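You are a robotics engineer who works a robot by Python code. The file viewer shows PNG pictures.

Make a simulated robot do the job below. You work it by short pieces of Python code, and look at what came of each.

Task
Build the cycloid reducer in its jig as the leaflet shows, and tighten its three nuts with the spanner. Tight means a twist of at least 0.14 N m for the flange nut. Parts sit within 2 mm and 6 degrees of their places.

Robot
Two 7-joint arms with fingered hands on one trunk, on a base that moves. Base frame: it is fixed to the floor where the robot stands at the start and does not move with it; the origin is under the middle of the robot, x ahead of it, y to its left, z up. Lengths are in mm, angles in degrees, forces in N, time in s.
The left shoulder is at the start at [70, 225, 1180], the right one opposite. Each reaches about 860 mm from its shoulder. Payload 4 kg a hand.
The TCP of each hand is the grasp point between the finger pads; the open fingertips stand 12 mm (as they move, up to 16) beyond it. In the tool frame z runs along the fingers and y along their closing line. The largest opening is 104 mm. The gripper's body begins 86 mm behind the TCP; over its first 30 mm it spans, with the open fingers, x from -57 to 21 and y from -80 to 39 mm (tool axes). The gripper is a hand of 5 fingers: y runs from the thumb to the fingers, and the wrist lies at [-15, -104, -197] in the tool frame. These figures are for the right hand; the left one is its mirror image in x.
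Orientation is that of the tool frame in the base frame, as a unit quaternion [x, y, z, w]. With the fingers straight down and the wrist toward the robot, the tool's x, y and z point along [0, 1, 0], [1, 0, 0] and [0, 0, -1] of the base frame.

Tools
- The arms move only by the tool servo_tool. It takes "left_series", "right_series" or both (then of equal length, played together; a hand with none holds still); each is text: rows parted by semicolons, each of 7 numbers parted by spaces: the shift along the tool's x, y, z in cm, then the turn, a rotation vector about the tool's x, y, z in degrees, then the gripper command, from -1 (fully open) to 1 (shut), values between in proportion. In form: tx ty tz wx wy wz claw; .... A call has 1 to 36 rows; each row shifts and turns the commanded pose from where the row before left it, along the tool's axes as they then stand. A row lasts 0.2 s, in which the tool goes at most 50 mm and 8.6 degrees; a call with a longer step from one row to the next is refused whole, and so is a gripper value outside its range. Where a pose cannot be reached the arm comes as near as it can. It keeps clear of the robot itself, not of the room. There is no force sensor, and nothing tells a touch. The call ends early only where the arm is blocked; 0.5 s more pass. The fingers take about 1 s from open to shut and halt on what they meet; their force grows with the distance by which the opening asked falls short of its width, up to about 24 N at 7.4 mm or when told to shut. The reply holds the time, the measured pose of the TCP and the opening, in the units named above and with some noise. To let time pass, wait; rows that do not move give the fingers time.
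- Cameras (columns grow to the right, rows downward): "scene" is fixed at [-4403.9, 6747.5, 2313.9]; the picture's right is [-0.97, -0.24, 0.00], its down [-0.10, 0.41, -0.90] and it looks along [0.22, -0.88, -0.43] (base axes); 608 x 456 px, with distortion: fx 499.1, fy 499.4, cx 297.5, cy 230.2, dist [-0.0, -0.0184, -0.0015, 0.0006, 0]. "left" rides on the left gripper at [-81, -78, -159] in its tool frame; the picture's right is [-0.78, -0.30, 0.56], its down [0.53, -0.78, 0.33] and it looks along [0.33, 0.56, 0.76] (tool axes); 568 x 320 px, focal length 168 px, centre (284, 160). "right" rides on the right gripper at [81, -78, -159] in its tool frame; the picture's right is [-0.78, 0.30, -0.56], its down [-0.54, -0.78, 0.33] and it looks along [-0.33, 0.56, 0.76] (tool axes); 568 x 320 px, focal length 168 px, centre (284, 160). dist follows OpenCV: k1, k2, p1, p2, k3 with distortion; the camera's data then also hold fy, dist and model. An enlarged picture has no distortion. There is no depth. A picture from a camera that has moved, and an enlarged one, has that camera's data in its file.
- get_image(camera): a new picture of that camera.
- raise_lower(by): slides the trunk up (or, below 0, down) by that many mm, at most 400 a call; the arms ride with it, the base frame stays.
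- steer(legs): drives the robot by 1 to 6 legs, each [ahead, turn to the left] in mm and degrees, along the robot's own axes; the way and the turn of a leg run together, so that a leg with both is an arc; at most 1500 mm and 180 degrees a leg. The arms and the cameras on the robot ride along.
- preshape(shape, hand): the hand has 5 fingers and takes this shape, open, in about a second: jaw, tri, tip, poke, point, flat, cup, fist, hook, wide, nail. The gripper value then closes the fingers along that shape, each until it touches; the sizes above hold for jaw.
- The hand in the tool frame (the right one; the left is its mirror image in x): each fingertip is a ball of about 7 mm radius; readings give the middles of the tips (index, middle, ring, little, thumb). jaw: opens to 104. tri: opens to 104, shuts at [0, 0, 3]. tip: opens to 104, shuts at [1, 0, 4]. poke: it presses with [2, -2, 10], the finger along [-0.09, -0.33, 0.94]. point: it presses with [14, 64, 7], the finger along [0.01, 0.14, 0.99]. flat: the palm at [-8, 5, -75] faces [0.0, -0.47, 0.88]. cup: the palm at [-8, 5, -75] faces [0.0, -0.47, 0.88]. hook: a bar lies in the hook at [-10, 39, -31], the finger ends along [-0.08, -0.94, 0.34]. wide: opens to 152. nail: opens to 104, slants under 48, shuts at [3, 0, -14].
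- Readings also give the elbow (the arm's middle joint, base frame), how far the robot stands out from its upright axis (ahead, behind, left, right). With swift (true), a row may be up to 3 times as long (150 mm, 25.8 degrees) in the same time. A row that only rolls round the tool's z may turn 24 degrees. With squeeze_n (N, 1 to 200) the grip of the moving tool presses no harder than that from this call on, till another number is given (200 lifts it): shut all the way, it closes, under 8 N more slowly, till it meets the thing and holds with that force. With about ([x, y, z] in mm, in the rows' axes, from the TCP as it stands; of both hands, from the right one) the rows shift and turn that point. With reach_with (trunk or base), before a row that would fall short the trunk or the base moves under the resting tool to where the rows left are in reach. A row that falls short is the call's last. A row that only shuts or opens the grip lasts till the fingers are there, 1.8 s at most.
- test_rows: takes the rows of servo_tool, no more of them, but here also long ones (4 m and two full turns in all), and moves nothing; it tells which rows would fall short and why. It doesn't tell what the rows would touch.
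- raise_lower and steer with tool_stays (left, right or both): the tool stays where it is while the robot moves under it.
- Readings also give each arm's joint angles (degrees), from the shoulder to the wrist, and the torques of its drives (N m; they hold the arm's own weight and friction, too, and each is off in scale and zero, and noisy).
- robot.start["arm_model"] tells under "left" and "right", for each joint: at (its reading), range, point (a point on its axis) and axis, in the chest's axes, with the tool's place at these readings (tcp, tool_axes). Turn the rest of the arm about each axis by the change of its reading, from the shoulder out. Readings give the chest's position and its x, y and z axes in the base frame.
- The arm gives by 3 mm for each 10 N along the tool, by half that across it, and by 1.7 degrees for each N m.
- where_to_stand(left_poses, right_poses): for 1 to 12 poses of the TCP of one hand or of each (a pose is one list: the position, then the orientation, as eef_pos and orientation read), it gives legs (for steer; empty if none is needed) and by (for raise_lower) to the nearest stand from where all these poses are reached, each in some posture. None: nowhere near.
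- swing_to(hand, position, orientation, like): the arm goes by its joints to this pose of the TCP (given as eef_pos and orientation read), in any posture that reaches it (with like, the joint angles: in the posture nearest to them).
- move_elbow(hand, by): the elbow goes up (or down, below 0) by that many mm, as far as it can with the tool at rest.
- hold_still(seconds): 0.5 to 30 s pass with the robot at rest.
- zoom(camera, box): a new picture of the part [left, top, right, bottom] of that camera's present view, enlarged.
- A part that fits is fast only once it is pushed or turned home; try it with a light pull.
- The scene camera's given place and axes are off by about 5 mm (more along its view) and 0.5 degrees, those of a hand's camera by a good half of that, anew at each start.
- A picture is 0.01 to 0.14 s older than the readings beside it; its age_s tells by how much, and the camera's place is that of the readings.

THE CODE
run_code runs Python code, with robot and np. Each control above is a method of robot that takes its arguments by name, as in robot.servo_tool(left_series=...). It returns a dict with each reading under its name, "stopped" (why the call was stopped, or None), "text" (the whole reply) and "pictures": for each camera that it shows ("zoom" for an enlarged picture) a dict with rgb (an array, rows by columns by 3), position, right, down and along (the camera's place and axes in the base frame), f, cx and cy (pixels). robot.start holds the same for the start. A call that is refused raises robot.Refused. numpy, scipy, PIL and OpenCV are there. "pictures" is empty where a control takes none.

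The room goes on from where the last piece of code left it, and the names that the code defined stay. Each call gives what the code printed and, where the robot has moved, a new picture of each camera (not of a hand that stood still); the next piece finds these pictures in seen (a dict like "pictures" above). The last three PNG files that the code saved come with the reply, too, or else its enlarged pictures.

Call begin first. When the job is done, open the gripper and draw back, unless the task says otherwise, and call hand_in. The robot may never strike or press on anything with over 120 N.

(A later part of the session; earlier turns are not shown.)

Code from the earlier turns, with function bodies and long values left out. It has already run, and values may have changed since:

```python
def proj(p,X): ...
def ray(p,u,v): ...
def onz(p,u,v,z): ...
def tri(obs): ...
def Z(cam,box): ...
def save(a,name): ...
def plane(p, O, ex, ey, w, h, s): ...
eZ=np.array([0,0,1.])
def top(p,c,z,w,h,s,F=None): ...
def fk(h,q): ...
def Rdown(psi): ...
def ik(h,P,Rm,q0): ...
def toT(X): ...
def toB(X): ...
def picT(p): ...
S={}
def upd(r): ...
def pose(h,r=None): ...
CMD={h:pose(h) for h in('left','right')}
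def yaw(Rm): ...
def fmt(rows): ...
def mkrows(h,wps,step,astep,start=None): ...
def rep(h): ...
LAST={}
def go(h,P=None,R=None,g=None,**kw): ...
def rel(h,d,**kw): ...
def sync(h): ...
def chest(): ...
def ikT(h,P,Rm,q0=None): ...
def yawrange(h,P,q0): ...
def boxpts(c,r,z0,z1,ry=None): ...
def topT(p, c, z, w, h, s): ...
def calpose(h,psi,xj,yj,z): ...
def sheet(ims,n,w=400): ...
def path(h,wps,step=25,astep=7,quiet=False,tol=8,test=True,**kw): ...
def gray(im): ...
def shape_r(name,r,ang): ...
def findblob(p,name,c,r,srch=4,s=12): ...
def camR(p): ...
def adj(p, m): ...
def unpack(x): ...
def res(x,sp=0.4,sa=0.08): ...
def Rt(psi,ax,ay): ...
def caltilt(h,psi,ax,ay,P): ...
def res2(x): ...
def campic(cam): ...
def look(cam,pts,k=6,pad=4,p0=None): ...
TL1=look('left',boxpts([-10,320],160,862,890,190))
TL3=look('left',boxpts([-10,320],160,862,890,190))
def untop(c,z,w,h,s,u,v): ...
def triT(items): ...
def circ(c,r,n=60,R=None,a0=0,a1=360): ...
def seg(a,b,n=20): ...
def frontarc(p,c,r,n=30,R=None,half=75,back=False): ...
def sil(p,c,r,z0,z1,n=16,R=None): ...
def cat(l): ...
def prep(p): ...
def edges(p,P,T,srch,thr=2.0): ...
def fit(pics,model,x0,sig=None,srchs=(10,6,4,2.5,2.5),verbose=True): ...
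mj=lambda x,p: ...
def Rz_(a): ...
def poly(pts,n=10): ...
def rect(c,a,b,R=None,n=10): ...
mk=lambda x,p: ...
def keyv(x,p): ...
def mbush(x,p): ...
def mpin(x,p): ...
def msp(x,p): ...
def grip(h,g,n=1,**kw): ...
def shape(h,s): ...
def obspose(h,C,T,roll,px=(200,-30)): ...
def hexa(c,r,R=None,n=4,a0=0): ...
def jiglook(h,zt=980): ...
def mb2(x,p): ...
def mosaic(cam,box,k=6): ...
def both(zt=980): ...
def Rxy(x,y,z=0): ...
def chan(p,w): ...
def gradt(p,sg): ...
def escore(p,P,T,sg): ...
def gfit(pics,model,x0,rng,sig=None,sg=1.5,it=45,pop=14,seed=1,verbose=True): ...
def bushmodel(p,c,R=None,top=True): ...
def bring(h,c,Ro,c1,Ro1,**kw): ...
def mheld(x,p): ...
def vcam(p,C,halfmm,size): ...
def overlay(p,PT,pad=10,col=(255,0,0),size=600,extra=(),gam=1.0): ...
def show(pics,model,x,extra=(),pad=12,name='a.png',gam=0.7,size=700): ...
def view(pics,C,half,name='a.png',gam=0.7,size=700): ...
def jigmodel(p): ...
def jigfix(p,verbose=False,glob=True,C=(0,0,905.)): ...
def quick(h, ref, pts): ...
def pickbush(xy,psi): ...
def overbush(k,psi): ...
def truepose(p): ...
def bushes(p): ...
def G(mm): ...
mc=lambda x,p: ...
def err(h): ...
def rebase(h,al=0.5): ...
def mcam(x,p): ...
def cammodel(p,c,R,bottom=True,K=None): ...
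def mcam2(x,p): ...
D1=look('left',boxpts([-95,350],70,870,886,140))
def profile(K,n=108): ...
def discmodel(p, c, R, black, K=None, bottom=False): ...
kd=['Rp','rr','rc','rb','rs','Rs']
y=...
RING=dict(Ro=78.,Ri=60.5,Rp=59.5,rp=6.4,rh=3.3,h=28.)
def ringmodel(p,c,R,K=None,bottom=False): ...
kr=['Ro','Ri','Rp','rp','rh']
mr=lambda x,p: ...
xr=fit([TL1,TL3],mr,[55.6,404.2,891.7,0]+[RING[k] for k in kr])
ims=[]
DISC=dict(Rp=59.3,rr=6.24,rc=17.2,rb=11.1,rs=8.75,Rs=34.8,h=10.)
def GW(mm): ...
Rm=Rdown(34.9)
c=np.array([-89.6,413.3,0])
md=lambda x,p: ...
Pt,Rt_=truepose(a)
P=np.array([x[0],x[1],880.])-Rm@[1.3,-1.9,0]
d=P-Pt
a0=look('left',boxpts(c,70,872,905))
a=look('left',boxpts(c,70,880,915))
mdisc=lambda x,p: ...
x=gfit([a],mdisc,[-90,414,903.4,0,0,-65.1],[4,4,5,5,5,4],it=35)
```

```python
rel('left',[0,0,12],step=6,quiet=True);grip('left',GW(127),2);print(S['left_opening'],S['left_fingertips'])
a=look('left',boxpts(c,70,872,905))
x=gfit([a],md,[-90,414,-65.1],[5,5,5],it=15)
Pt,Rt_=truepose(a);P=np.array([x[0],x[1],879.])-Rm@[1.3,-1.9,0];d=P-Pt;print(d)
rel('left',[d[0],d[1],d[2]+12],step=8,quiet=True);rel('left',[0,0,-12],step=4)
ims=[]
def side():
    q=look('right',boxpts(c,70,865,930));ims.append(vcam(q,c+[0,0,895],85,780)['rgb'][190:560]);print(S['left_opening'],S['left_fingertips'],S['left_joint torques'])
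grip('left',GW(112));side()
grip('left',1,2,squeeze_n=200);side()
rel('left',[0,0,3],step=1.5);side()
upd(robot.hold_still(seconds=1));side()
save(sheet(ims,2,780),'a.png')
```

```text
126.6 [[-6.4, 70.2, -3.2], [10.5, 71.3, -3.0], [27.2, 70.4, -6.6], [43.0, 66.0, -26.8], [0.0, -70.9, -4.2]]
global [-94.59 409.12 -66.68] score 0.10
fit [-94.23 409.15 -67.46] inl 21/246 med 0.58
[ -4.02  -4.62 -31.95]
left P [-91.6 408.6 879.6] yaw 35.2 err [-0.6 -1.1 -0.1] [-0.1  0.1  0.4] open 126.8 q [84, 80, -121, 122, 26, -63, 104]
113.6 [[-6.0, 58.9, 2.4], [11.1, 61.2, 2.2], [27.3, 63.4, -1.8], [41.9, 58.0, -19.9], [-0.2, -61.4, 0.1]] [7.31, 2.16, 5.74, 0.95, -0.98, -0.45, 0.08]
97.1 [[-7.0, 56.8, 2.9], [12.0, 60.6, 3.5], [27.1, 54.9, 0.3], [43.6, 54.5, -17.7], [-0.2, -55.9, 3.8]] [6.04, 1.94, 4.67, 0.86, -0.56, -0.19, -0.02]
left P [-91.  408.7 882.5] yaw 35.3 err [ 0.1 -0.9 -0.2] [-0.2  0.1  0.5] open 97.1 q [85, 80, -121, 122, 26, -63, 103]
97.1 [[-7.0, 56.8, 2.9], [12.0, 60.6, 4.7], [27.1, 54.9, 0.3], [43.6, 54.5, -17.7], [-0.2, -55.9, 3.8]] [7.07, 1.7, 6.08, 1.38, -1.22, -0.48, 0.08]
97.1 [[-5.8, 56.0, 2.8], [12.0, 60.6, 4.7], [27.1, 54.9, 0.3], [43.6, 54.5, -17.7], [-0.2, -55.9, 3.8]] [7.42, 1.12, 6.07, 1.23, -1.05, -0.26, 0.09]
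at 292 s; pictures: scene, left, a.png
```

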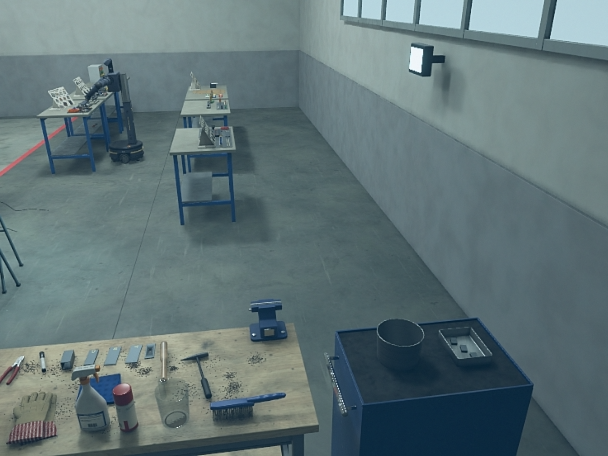

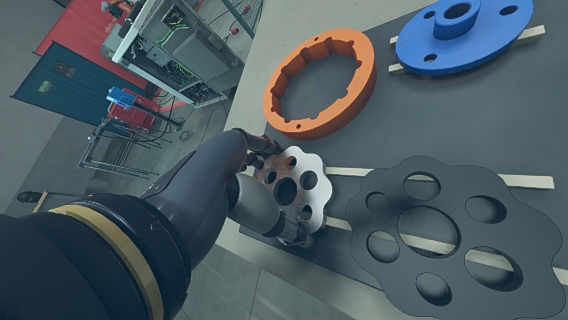

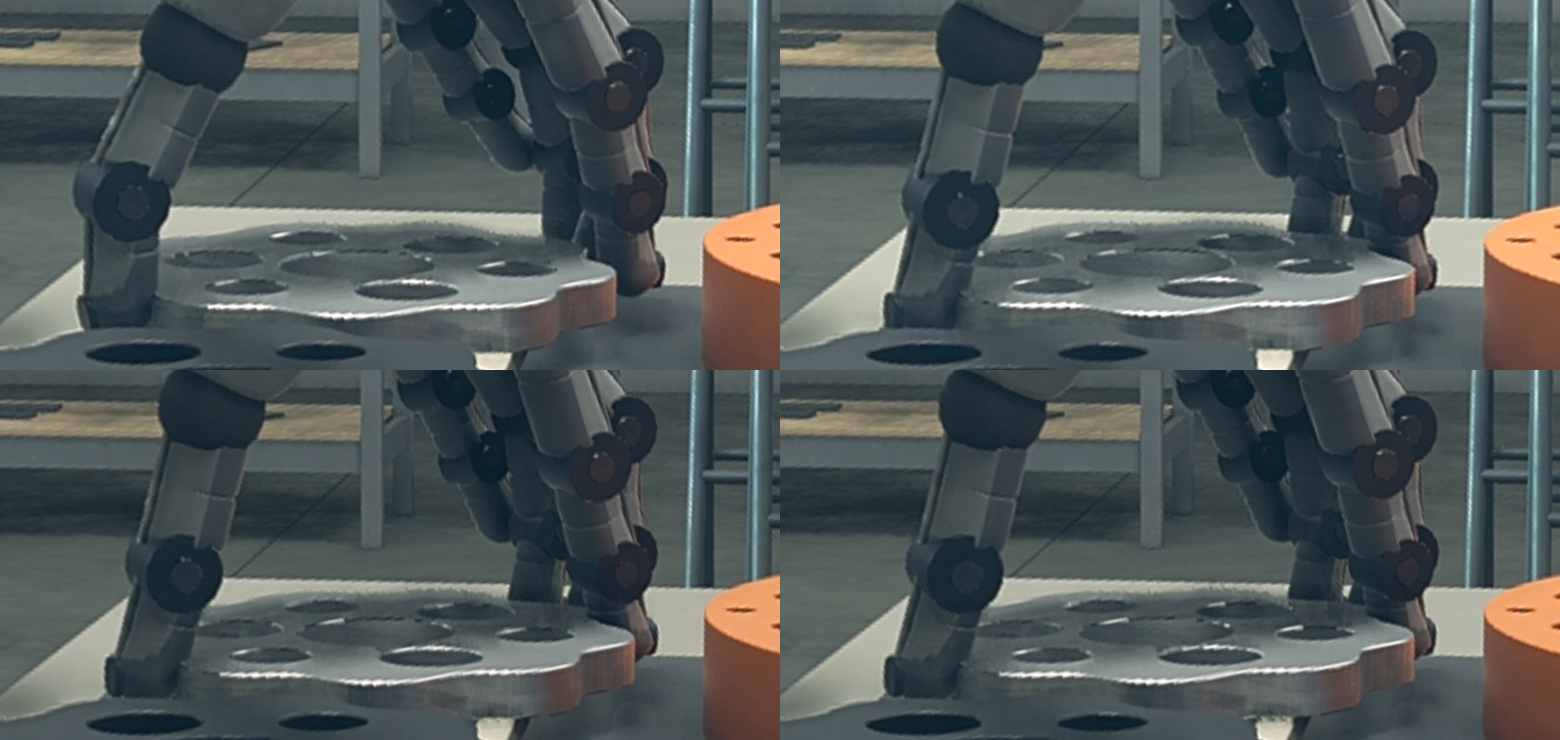

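```python
a_prev=a
x=gfit([a_prev],md,[-94,409,-65.1],[12,12,12],it=40)
a=look('left',boxpts([-95,408],72,872,905))
x2=gfit([a],lambda x,p:mdisc([*x[:3],0,0,x[3]],p),[-95,408,885,-65.1],[10,10,3,12],it=50)
x2=gfit([a],mdisc,[*x2[:3],0,0,x2[3]],[2,2,3,4,4,2],it=30)
Pt,Rt_=truepose(a);print(Pt,Rt_.T@(x2[:3]-Pt))
save(sheet([overlay(a_prev,md(x,a),pad=22,size=780),overlay(a,mdisc(x2,a),pad=22,size=780)],2,780),'a.png')
```

```text
global [-99.4  406.13 -63.34] score 0.60
fit [-99.38 406.09 -63.25] inl 134/246 med 0.63
global [-95.43 410.69 883.12 -60.75] score 0.54
fit [-95.45 410.69 883.26 -60.73] inl 158/282 med 0.59
global [-95.45 410.69 883.04  -0.2   -0.58 -60.93] score 0.54
fit [-95.48 410.7  883.15  -0.36  -0.61 -60.89] inl 171/282 med 0.44
[-92.88 408.64 882.45] [ 3.18 -0.94 -0.7 ]
at 292 s; pictures: a.png
```

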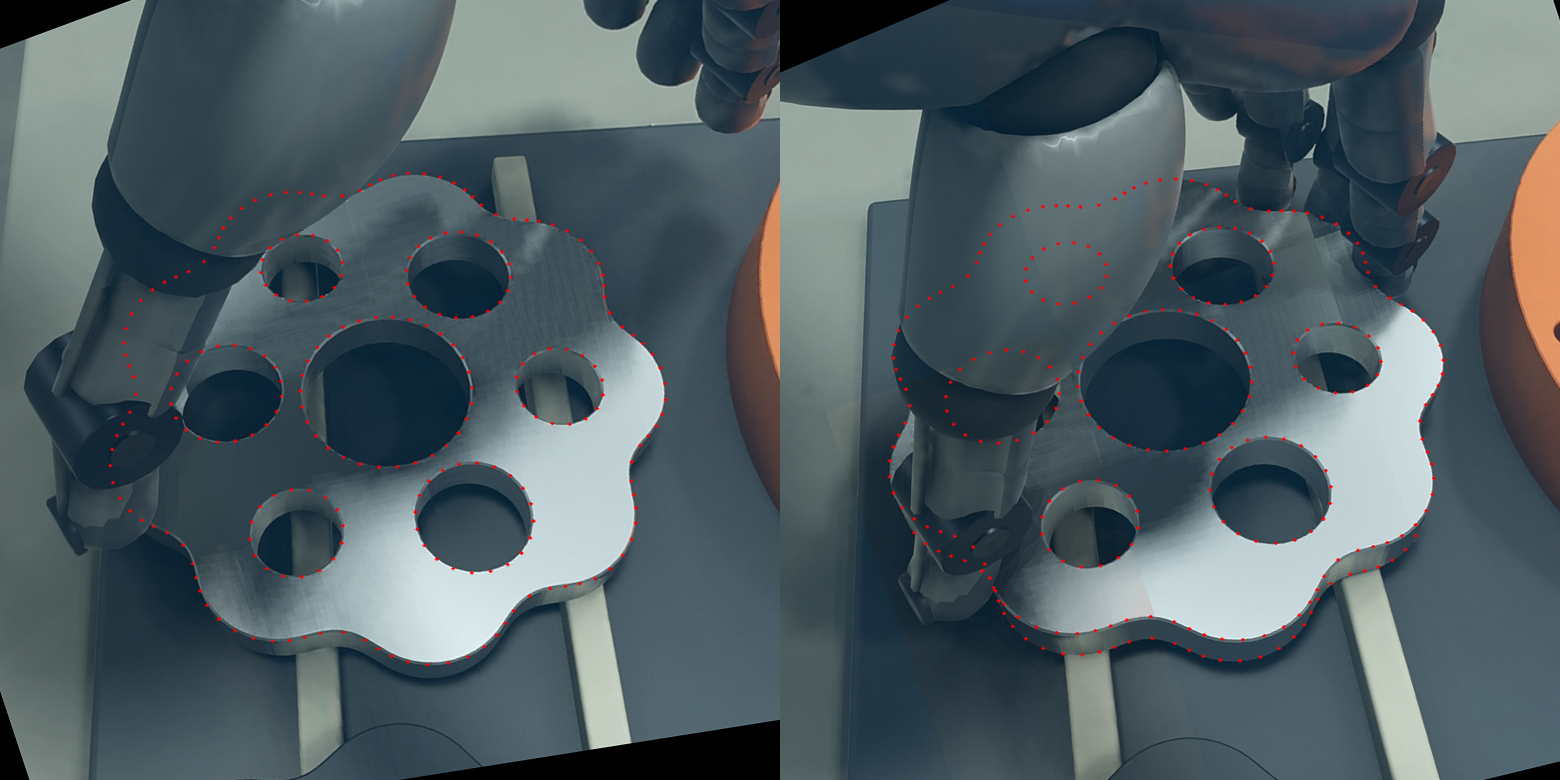

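```python
ims=[]
grip('left',GW(86),2);side()
for i in range(3):
    rel('left',[0,0,2],step=1,quiet=True);side()
    a=look('left',boxpts([-95,408],72,872,905))
    x2=gfit([a],mdisc,x2,[3,3,4,4,4,3],it=25,verbose=False);Pt,Rt_=truepose(a);print(x2,LAST['inl'],Rt_.T@(x2[:3]-Pt))
    if S['left_opening']<92:break
save(sheet(ims,2,780),'a.png')
```

```text
97.1 [[-5.8, 56.0, 2.8], [12.0, 60.6, 4.7], [27.1, 54.9, 0.3], [43.6, 54.5, -17.7], [-0.2, -55.9, 3.8]] [7.48, 1.33, 6.06, 1.33, -1.1, -0.24, 0.09]
97.1 [[-5.8, 56.0, 2.8], [12.0, 60.6, 4.7], [27.1, 54.9, 0.3], [43.6, 54.5, -17.7], [-0.2, -55.9, 3.8]] [7.42, 1.41, 6.73, 1.66, -1.23, -0.27, 0.15]
[-93.88 411.73 883.1   -0.38  -1.43 -60.63] 0.5851063829787234 [ 3.   -0.81 -0.22]
98.6 [[-5.5, 57.2, 3.6], [12.0, 60.6, 4.7], [27.1, 54.9, 0.3], [43.6, 54.5, -17.7], [-0.3, -55.4, 2.6]] [8.5, 1.9, 7.04, 2.02, -1.03, -0.2, 0.05]
[-94.55 412.49 884.6   -0.52  -1.94 -60.6 ] 0.5886524822695035 [ 3.08 -1.04  1.05]
95.7 [[-5.4, 45.5, 6.1], [10.0, 52.0, 4.0], [26.6, 52.2, 0.5], [43.0, 50.9, -16.4], [0.3, -35.6, 5.9]] [2.2, 1.13, 1.25, 1.13, 0.26, -0.08, -0.1]
[-97.85 409.93 881.63  -4.4   -5.17 -63.89] 0.1595744680851064 [ 5.39 -5.09 13.55]
at 294 s; pictures: scene, left, a.png
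```

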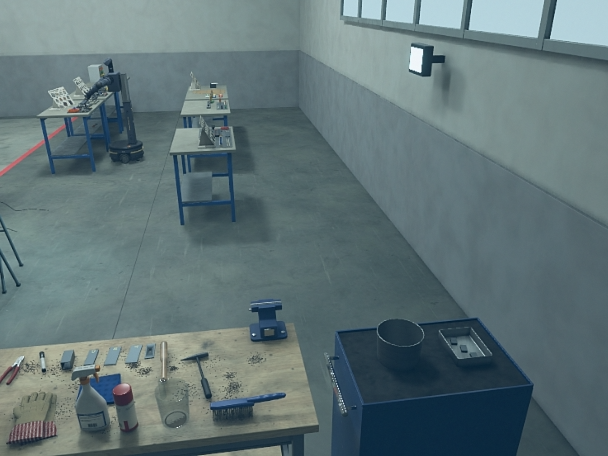

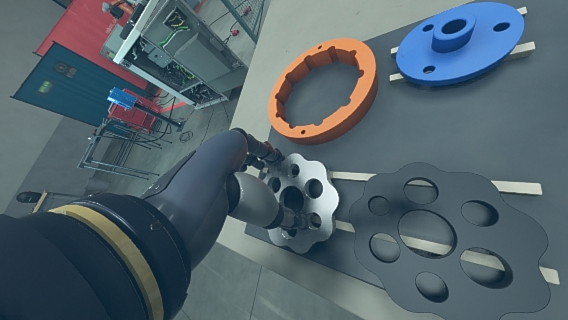

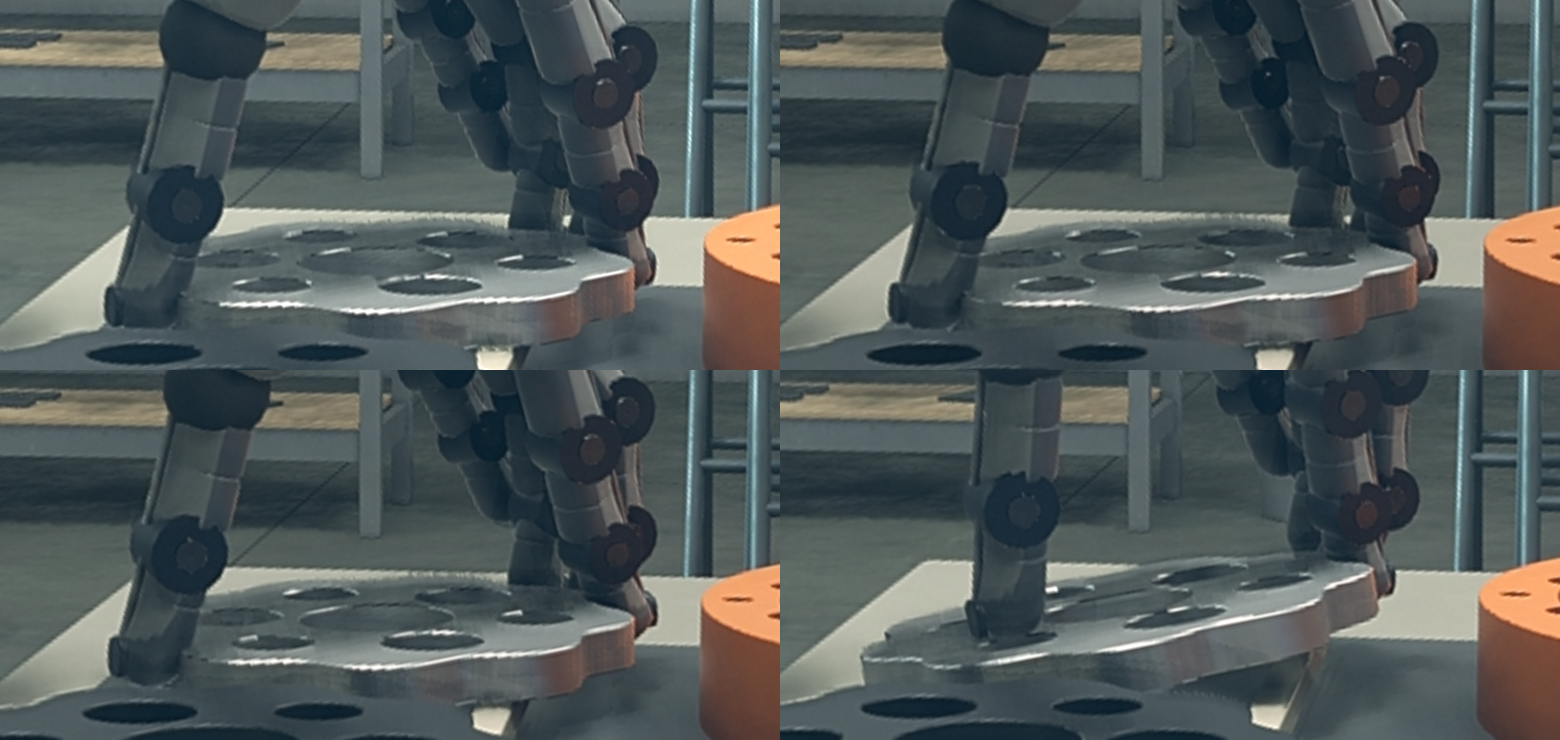

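```python
rep('left')
a=look('left',boxpts([-100,408],72,872,905));ims=[]
x2=gfit([a],mdisc,[-104,404,886,0,-8,-61],[10,10,5,10,10,6],it=60,verbose=True)
ov=overlay(a,mdisc(x2,a),pad=22,size=780)
grip('left',GW(98),2,squeeze_n=5);side()
path('left',[(CMD['left'][0]+[0,0,4],CMD['left'][1],GW(104))],step=1);side()
path('left',[(CMD['left'][0]+[0,0,25],CMD['left'][1],GW(110))],step=3);side()
a=look('left',boxpts([-100,408],72,872,905))
x=gfit([a],md,[-104,404,-61],[15,15,12],it=40)
save(sheet(ims,2,780),'b.png')
save(sheet([ov,overlay(a,md(x,a),pad=22,size=780)],2,780),'a.png')
```

```text
left P [-90.7 407.9 896.2] yaw 35.2 err [ 0.3 -1.8  7.5] [-0.5  0.   0.4] open 95.7 q [86, 82, -120, 123, 28, -63, 101]
global [-101.5   405.47  886.38   -0.37   -9.35  -58.28] score 0.57
fit [-101.56  405.42  886.63   -0.56   -9.58  -58.33] inl 173/282 med 0.45
96.9 [[-5.9, 55.6, 2.7], [11.0, 57.2, 3.6], [27.0, 56.6, 0.3], [43.0, 53.9, -16.8], [-0.5, -62.7, 0.0]] [6.38, 1.24, 5.48, 1.12, -0.8, -0.34, 0.06]
left P [-91.6 408.8 893.4] yaw 35.2 err [-0.6 -0.9  0.7] [-0.1  0.1  0.4] open 98.0 q [86, 82, -120, 123, 28, -64, 102]
98.0 [[-6.3, 59.1, 2.9], [11.4, 59.2, 3.7], [27.2, 60.3, 0.1], [41.6, 54.1, -16.9], [0.1, -57.5, 1.0]] [6.72, 1.42, 5.51, 1.49, -0.84, -0.24, 0.11]
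left P [-92.1 407.9 917.5] yaw 35.2 err [-1.  -1.8 -0.2] [0.  0.1 0.4] open 109.8 q [88, 84, -117, 126, 31, -66, 98]
109.8 [[-6.0, 61.6, 0.9], [11.3, 61.5, 3.6], [27.5, 63.1, -0.2], [42.6, 60.1, -20.9], [-0.2, -61.9, 0.2]] [6.76, 1.21, 5.96, 1.65, -0.7, -0.21, 0.01]
global [-100.67  406.22  -58.16] score 0.60
fit [-100.62  406.37  -58.17] inl 167/246 med 0.42
at 299 s; pictures: scene, left, b.png, a.png
```

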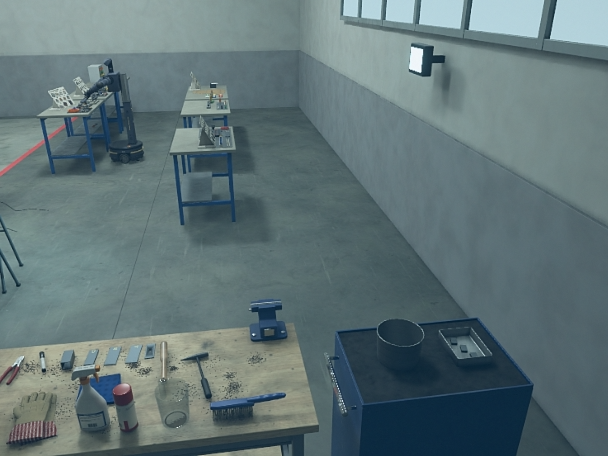

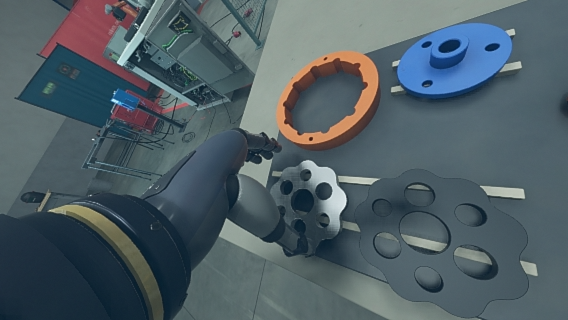

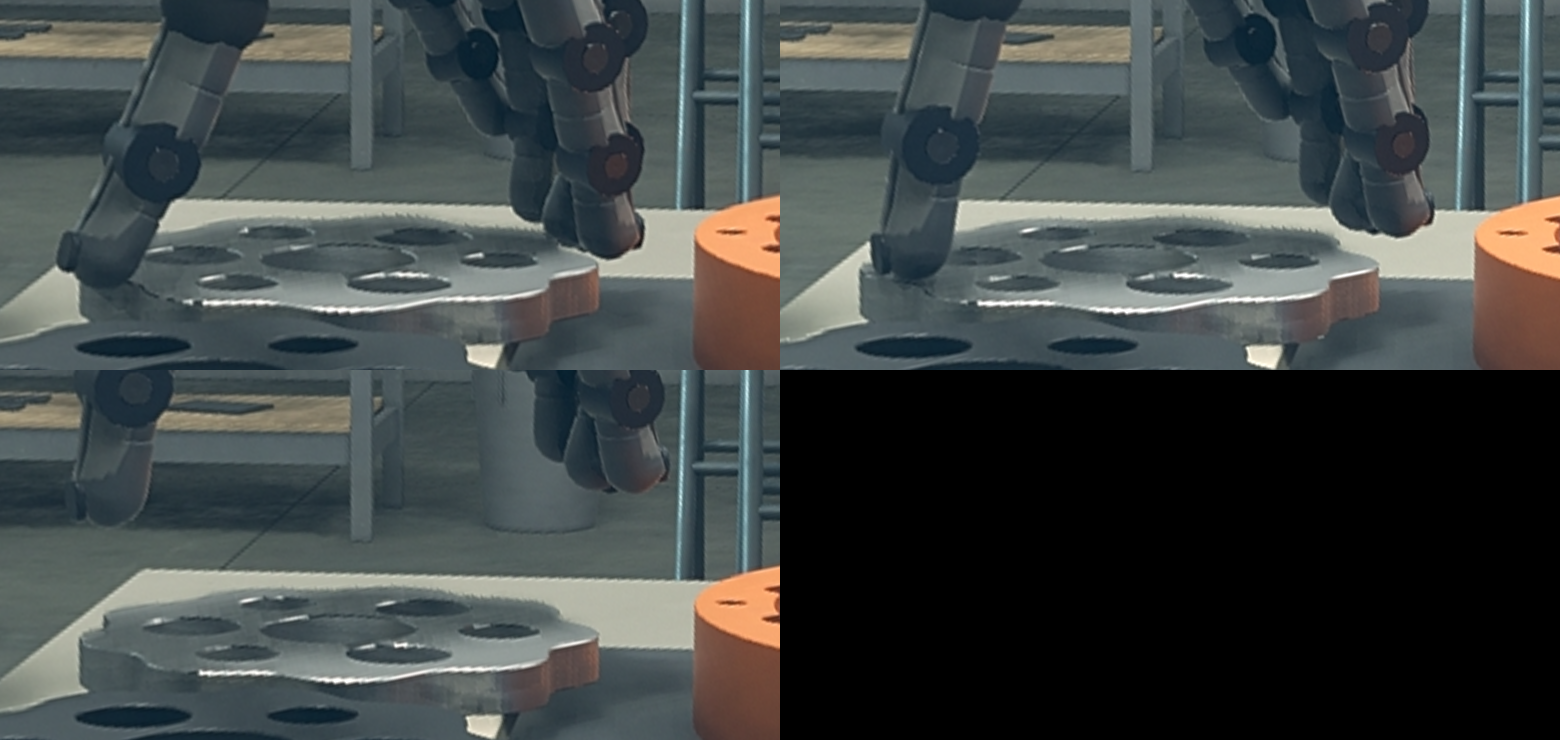

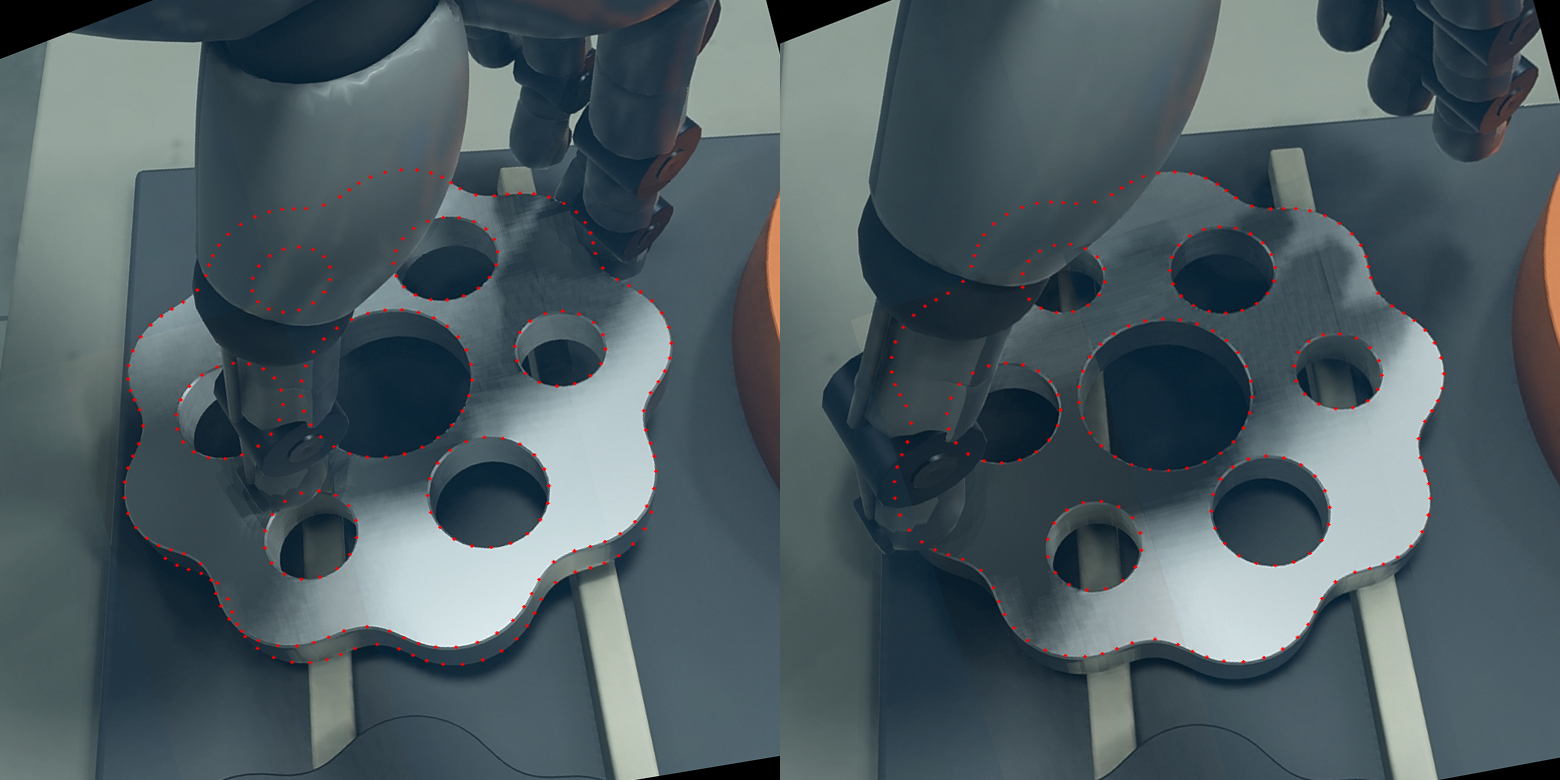

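```python
go('left',[-20,120,990],0)
shape('left','jaw');ims=[]
for mm in(90,82,76):
    grip('left',G(mm),2);print(mm,S['left_opening'],S['left_fingertips'])
    P=truepose(campic('left'))[0];q=look('right',boxpts(P,20,P[2]-20,P[2]+60,20)+[P+[75,0,0],P+[-75,0,0]]);ims.append(plane(q,P+[-75,0,60],[1,0,0],[0,0,-1],150,80,5.2))
save(sheet(ims,2,780),'b.png')
rows,_=mkrows('left',[([-60,300,990],Rdown(-80),0),([-100,406,960],Rdown(-178),0),([-100,406,880],Rdown(-178),0)],50,8.5);print(len(rows),robot.test_rows(left_series=fmt(rows))['text'][:300])
```

```text
left P [-19.4 119.7 991.2] yaw 0.6 err [ 0.6 -0.3  1.2] [0.3 0.2 0.6] open 109.9 q [96, 40, -110, 122, 46, -73, 93]
90 88.9 [[-6.1, 52.4, 5.7], [11.7, 52.1, 3.9], [26.6, 53.3, -0.3], [42.1, 50.5, -15.6], [0.3, -51.8, 3.6]]
82 80.7 [[-5.1, 48.1, 3.7], [11.2, 49.3, 4.3], [26.7, 48.9, 0.4], [42.2, 45.7, -13.0], [0.5, -48.6, 2.9]]
76 74.9 [[-5.7, 45.9, 4.4], [10.8, 44.1, 4.6], [27.0, 46.0, -0.5], [43.7, 45.4, -14.8], [0.2, -44.7, 3.1]]
24 every row is in reach
left fingertips at the last pose, as now bent (base frame): [[357.0, 400.0, 876.0], [364.0, 384.0, 876.0], [370.0, 369.0, 880.0], [377.0, 355.0, 894.0], [441.0, 433.0, 877.0]]
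at 306 s; pictures: scene, right, left, b.png
```

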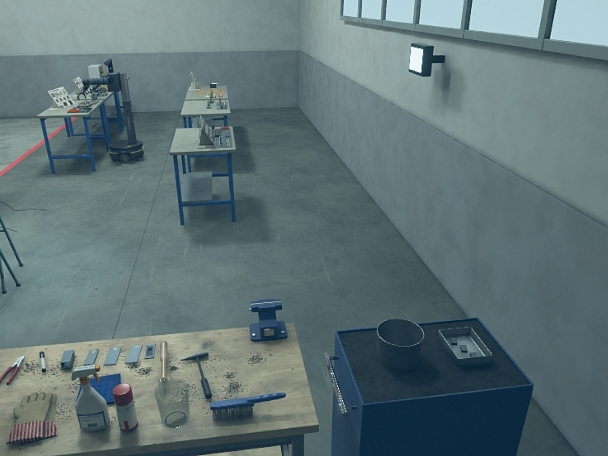

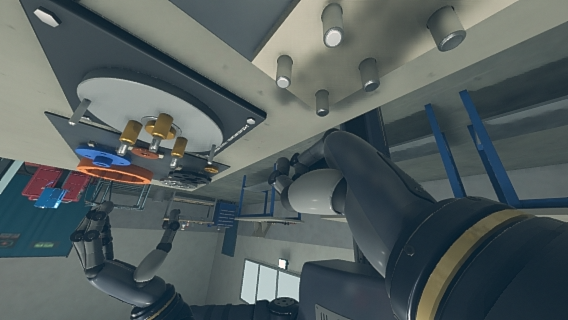

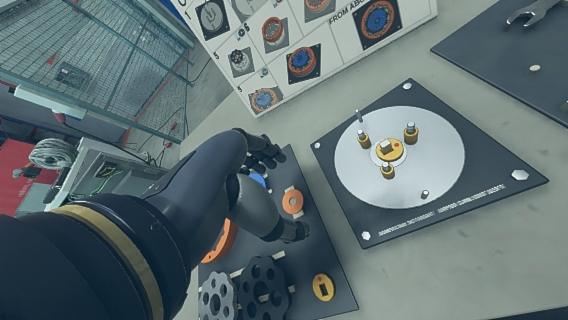

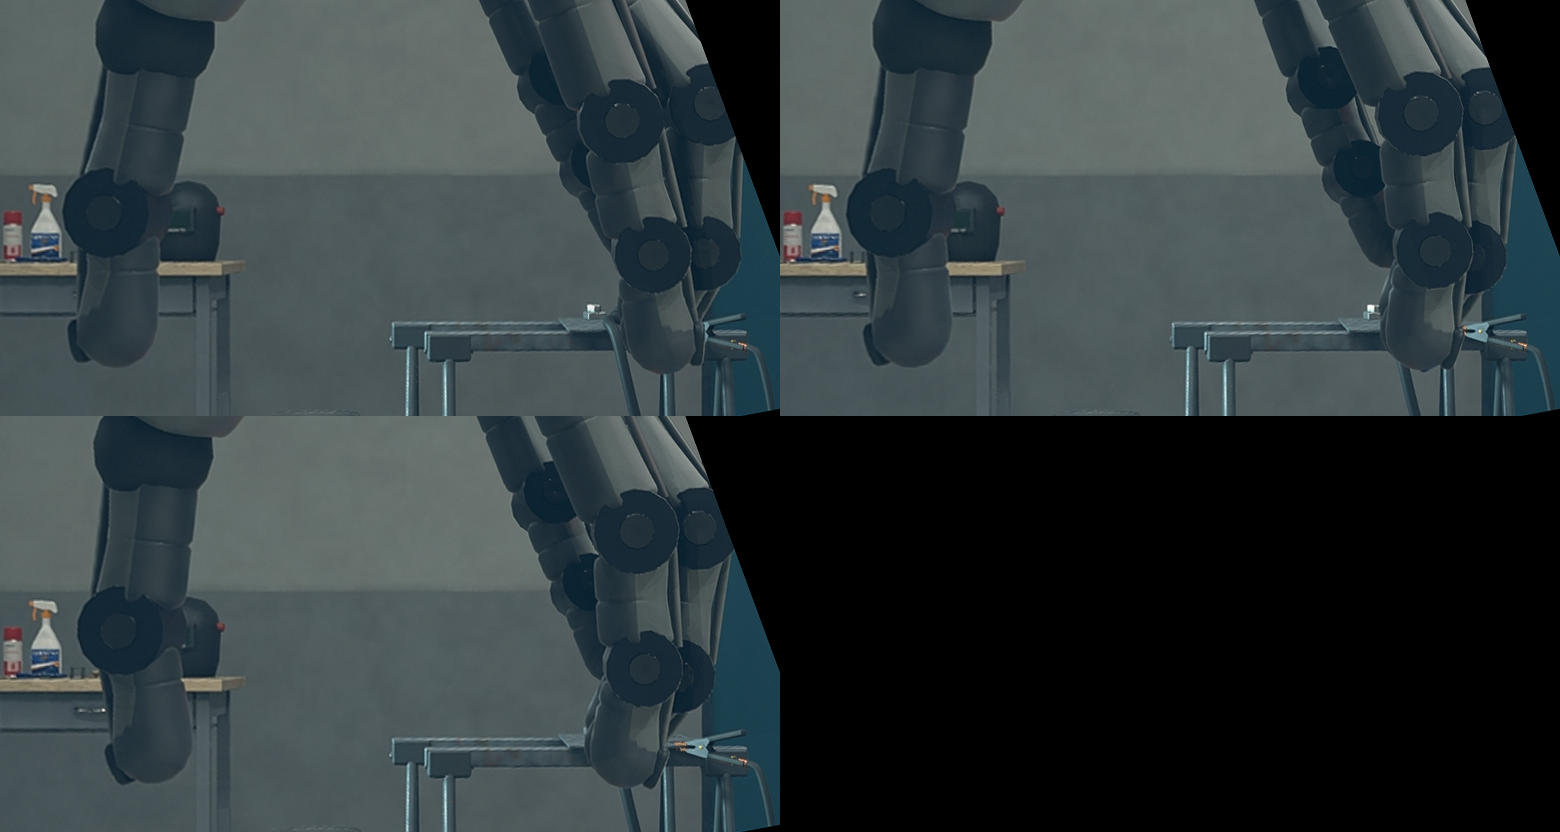

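```python
DISC['h']=9.5
def discgrasp(x,az,mm):
    # thumb over the small hole at azimuth az of the disc x=(F,L); returns TCP xy and R
    Rm=Rdown(az+180);hole=np.array([x[0],x[1],0])+34.8*np.array([np.cos(np.radians(az)),np.sin(np.radians(az)),0])
    return hole-Rm@[0.3,-(mm+15)/2-0.8,0],Rm,hole
P,Rm,hole=discgrasp([-100.6,406.4],1.8,84)
path('left',[([-60,300,990],Rdown(-80),G(84)),(P+[0,0,960],Rm,G(84)),(P+[0,0,905],Rm,G(84))],step=30,astep=8);print(rebase('left'))
print(S['left_opening'],S['left_fingertips'])
a=look('left',boxpts([-100,408],72,872,905))
x=gfit([a],md,[-100.6,406.4,-58.2],[5,5,4],it=20);Pt,Rt_=truepose(a);print(Pt,yaw(Rt_),CMD['left'][0])
th=Pt+Rt_@S['left_fingertips'][4]
def ball(p,c,r,n=24):
    d=p['position']-c;d/=np.linalg.norm(d);u=np.cross(d,eZ);u/=np.linalg.norm(u);return circ(c,r,n,np.stack([u,np.cross(d,u),d],1))
show([a],md,x,[ball(a,th,7.6)],pad=20,size=900)
```

```text
left P [-117.5  405.2  906.1] yaw -178.0 err [-1.4 -1.1  1.1] [ 0.2 -0.1  0.2] open 82.9 q [88, 60, -115, 86, 108, -96, -154]
[-1.25 -0.94  0.87]
82.9 [[-5.8, 48.7, 3.5], [11.2, 49.5, 3.7], [26.6, 48.8, -0.2], [43.2, 50.6, -15.8], [-0.3, -49.9, 2.7]]
global [-100.18  405.98  -58.12] score 0.61
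fit [-100.25  405.83  -58.17] inl 174/246 med 0.43
[-117.36  405.28  905.87] -178.02830421846303 [-116.73  405.74  905.44]
at 312 s; pictures: scene, left, a.png
```

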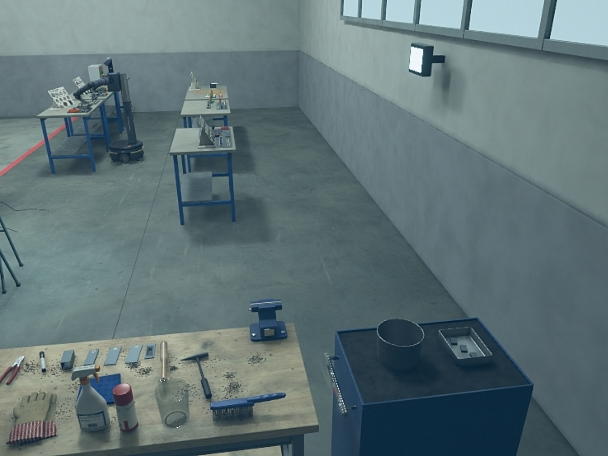

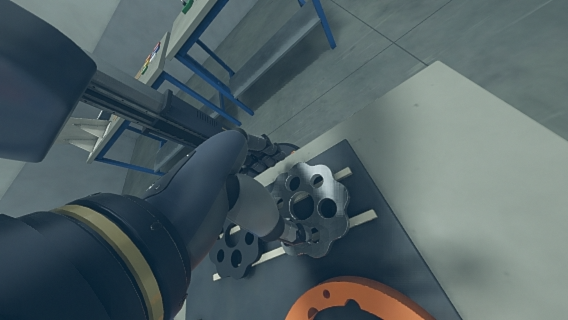

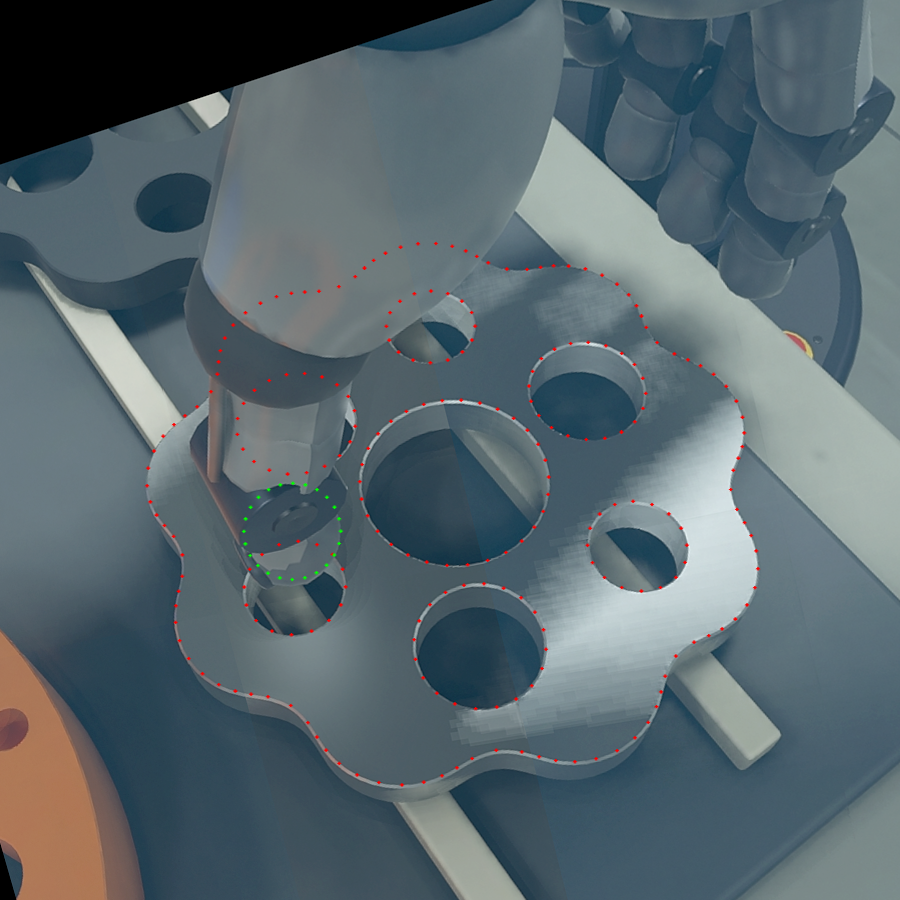

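```python
_,_,hole=discgrasp(x,x[2]+60,84)
tha=th+[-0.3,1.3,0];d=np.array([hole[0]-0.8,hole[1],882.0])-tha;print(th,hole,d)
rel('left',[d[0],d[1],d[2]+9],step=6,quiet=True);rel('left',[0,0,-9],step=2)
a=look('left',boxpts([-100,408],72,872,905))
x=gfit([a],mdisc,[x[0],x[1],883.4,0,0,x[2]],[4,4,1.5,2,2,4],it=25);Pt,Rt_=truepose(a);print(Pt,S['left_fingertips'])
ims=[];side();save(ims[0],'b.png')
show([a],mdisc,x,pad=20,size=900)
```

```text
[-67.5  407.3  903.15] [-65.47 406.94   0.  ] [  1.53  -1.67 -21.15]
left P [-116.2  404.9  890.5] yaw -177.8 err [-1.   0.9  6.2] [ 0.2 -1.6  0.3] open 86.7 q [86, 60, -115, 86, 106, -94, -155]
global [-99.48 407.49 882.67   0.54  -0.25 -58.14] score 0.61
fit [-99.39 407.38 882.9    0.97  -0.12 -58.06] inl 161/282 med 0.58
[-116.92  405.61  890.35] [[-5.8, 48.7, 3.5], [11.2, 49.5, 3.7], [26.6, 48.8, -0.2], [43.2, 50.6, -15.8], [1.5, -50.8, 2.8]]
86.7 [[-5.8, 48.7, 3.5], [11.2, 49.5, 3.7], [26.6, 48.8, -0.2], [43.2, 50.6, -15.8], [1.5, -50.8, 2.8]] [7.78, -0.08, 2.99, -0.02, -0.04, 0.77, -0.13]
at 314 s; pictures: scene, left, b.png, a.png
```

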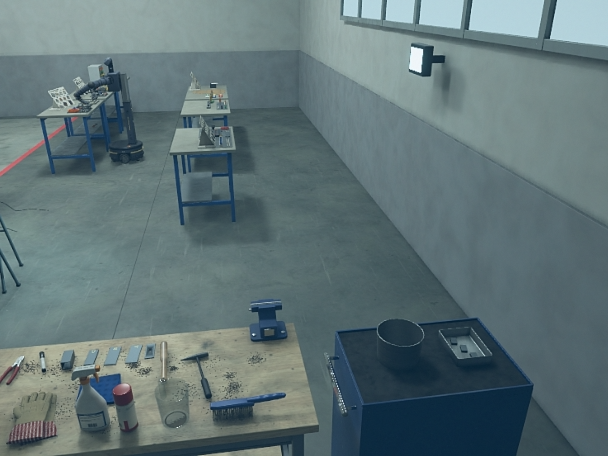

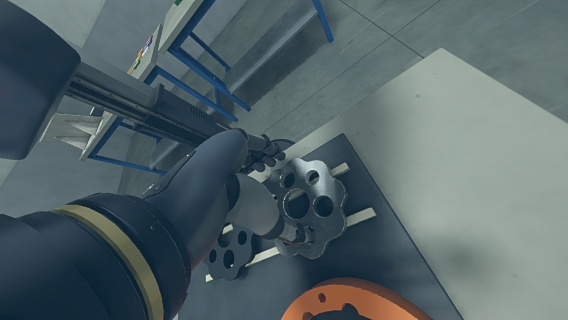

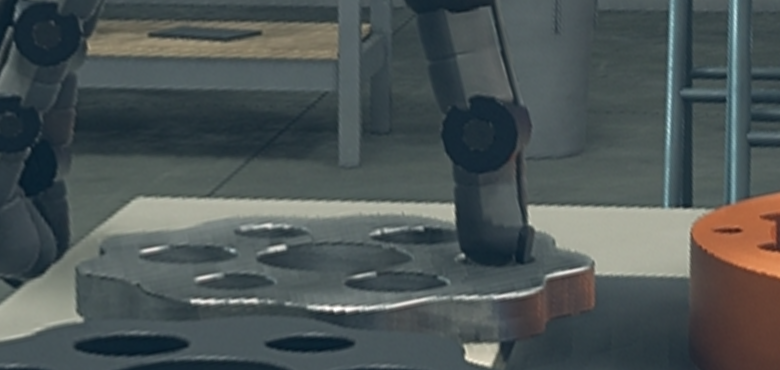

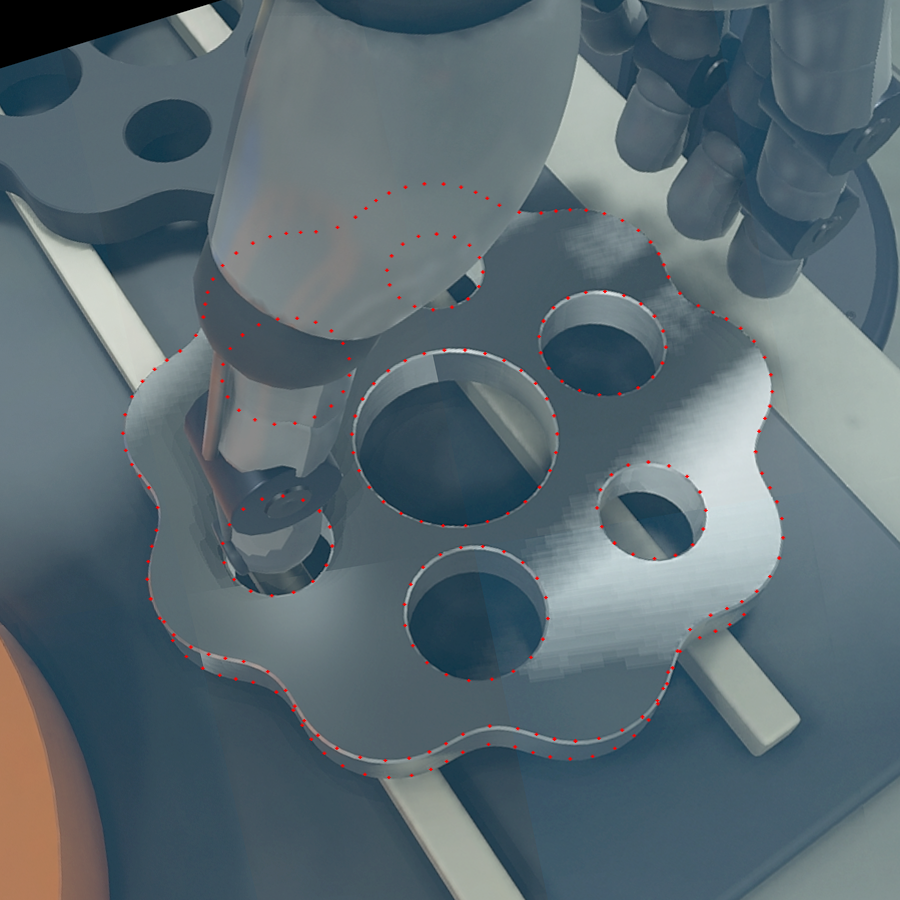

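```python
rel('left',[0,0,9],step=3);print(S['left_fingertips'])
rel('left',[-2.2,1.0,0],step=2,quiet=True)
ims=[];side()
rel('left',[0,0,-5],step=1.5);side()
a=look('left',boxpts([-100,408],72,872,905))
x=gfit([a],mdisc,[x[0],x[1],883.4,0,0,x[2+3]],[4,4,1.5,2,2,4],it=25);Pt,Rt_=truepose(a);print(Pt,CMD['left'][0])
save(sheet(ims,2,780),'b.png')
show([a],mdisc,x,pad=20,size=900)
```

```text
left P [-115.2  405.1  892.9] yaw -177.8 err [-0.   1.  -0.4] [ 0.  -0.   0.3] open 82.7 q [86, 59, -115, 85, 107, -95, -155]
[[-5.8, 48.7, 3.5], [11.2, 49.5, 3.7], [26.6, 48.8, -0.2], [43.2, 50.6, -15.8], [-0.8, -49.2, 2.9]]
83.5 [[-5.8, 48.7, 3.5], [11.2, 49.5, 3.7], [26.6, 48.8, -0.2], [43.2, 50.6, -15.8], [0.6, -50.5, 2.7]] [11.57, 1.27, 5.17, 0.17, 0.25, -0.64, 0.11]
left P [-118.2  405.2  889.9] yaw -177.8 err [-0.8  0.2  1.6] [-0.   0.   0.3] open 83.6 q [86, 59, -115, 85, 107, -95, -155]
83.6 [[-5.8, 48.7, 3.5], [11.2, 49.5, 3.7], [26.6, 48.8, -0.2], [43.2, 50.6, -15.8], [0.6, -50.5, 2.7]] [11.44, 1.7, 4.9, 0.49, 0.28, -0.74, 0.12]
global [-99.47 406.21 882.74   0.3    0.01 -58.06] score 0.59
fit [-99.36 406.33 882.97  -0.01   0.09 -58.03] inl 181/282 med 0.50
[-117.23  404.66  888.75] [-117.4   405.08  888.29]
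at 317 s; pictures: scene, b.png, a.png
```

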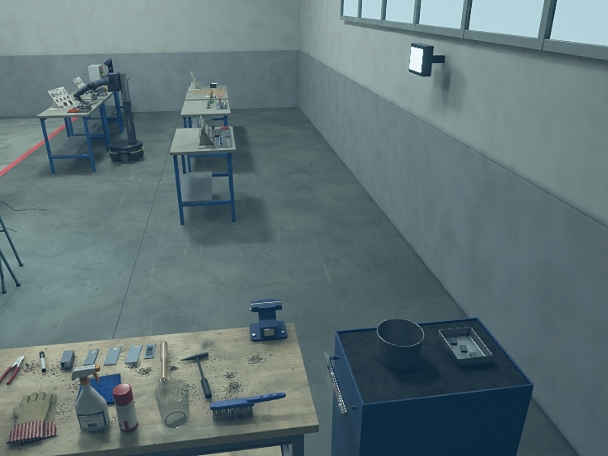

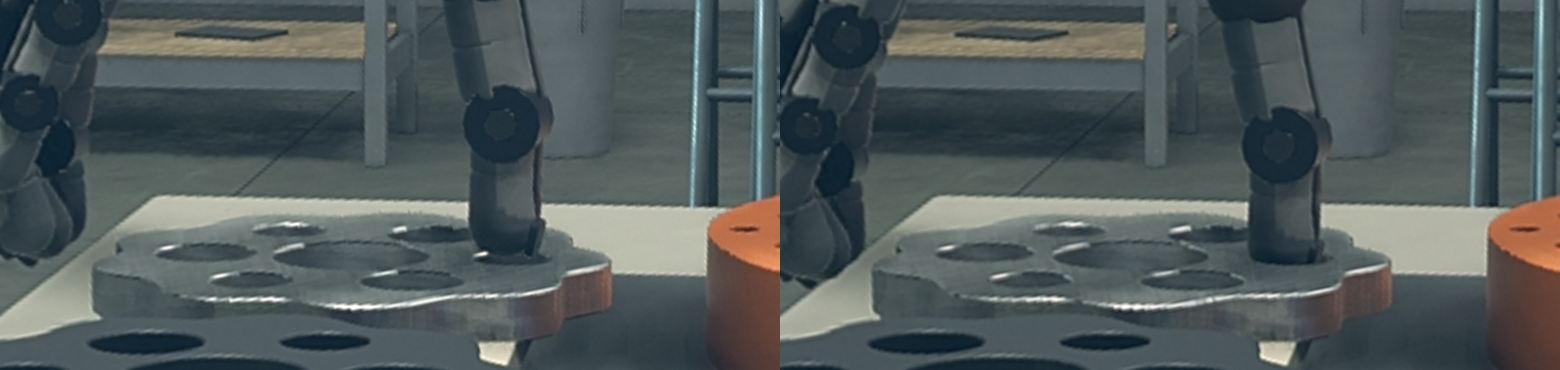

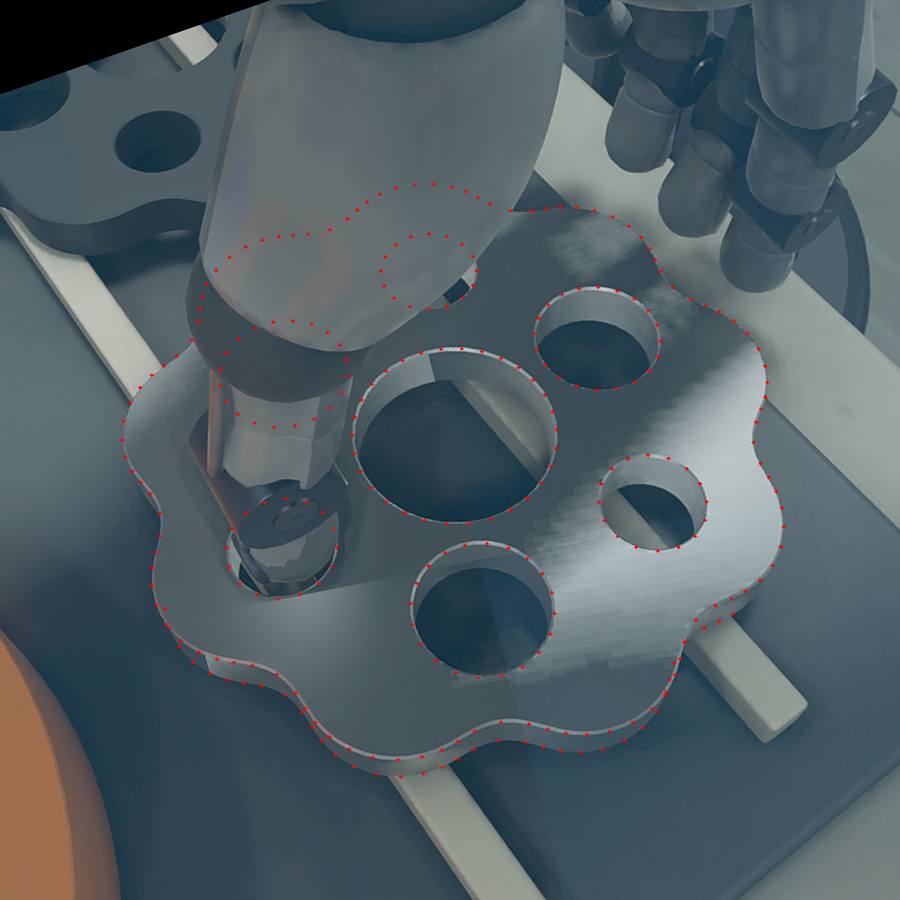

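```python
ims=[]
rel('left',[0,0,-3.5],step=1.2);side()
rel('left',[17,0.5,0],step=2);side()
a=look('left',boxpts([-85,408],72,872,905))
x=gfit([a],mdisc,[x[0]+15,x[1],883.2,0,0,x[5]],[5,4,1.5,2,2,5],it=30);Pt,Rt_=truepose(a);print(Pt,CMD['left'][0])
save(sheet(ims,2,780),'b.png')
show([a],mdisc,x,pad=20,size=900)
```

```text
left P [-116.2  405.7  884.8] yaw -177.8 err [1.2 0.6 0. ] [-0.   0.   0.3] open 86.7 q [85, 59, -115, 85, 107, -94, -155]
86.7 [[-5.8, 48.7, 3.5], [11.2, 49.5, 3.7], [26.6, 48.8, -0.2], [43.2, 50.6, -15.8], [0.7, -50.6, 3.6]] [11.07, 1.18, 5.22, -0.12, 0.47, -0.76, 0.02]
left P [-100.8  405.4  884.7] yaw -177.7 err [-0.4 -0.2 -0.1] [-0.   0.   0.4] open 83.2 q [84, 56, -114, 80, 107, -95, -157]
83.2 [[-5.8, 48.7, 3.5], [11.2, 49.5, 3.7], [26.6, 48.8, -0.2], [43.2, 50.6, -15.8], [-1.4, -51.2, 3.9]] [13.24, 1.28, 5.48, 0.22, 0.18, -0.4, 0.04]
global [-85.4  408.91 883.45   0.71  -0.04 -58.21] score 0.59
fit [-85.31 409.04 883.97   1.15  -0.1  -58.25] inl 156/282 med 0.61
[-102.65  406.92  884.56] [-100.4   405.58  884.79]
at 320 s; pictures: scene, left, b.png, a.png
```

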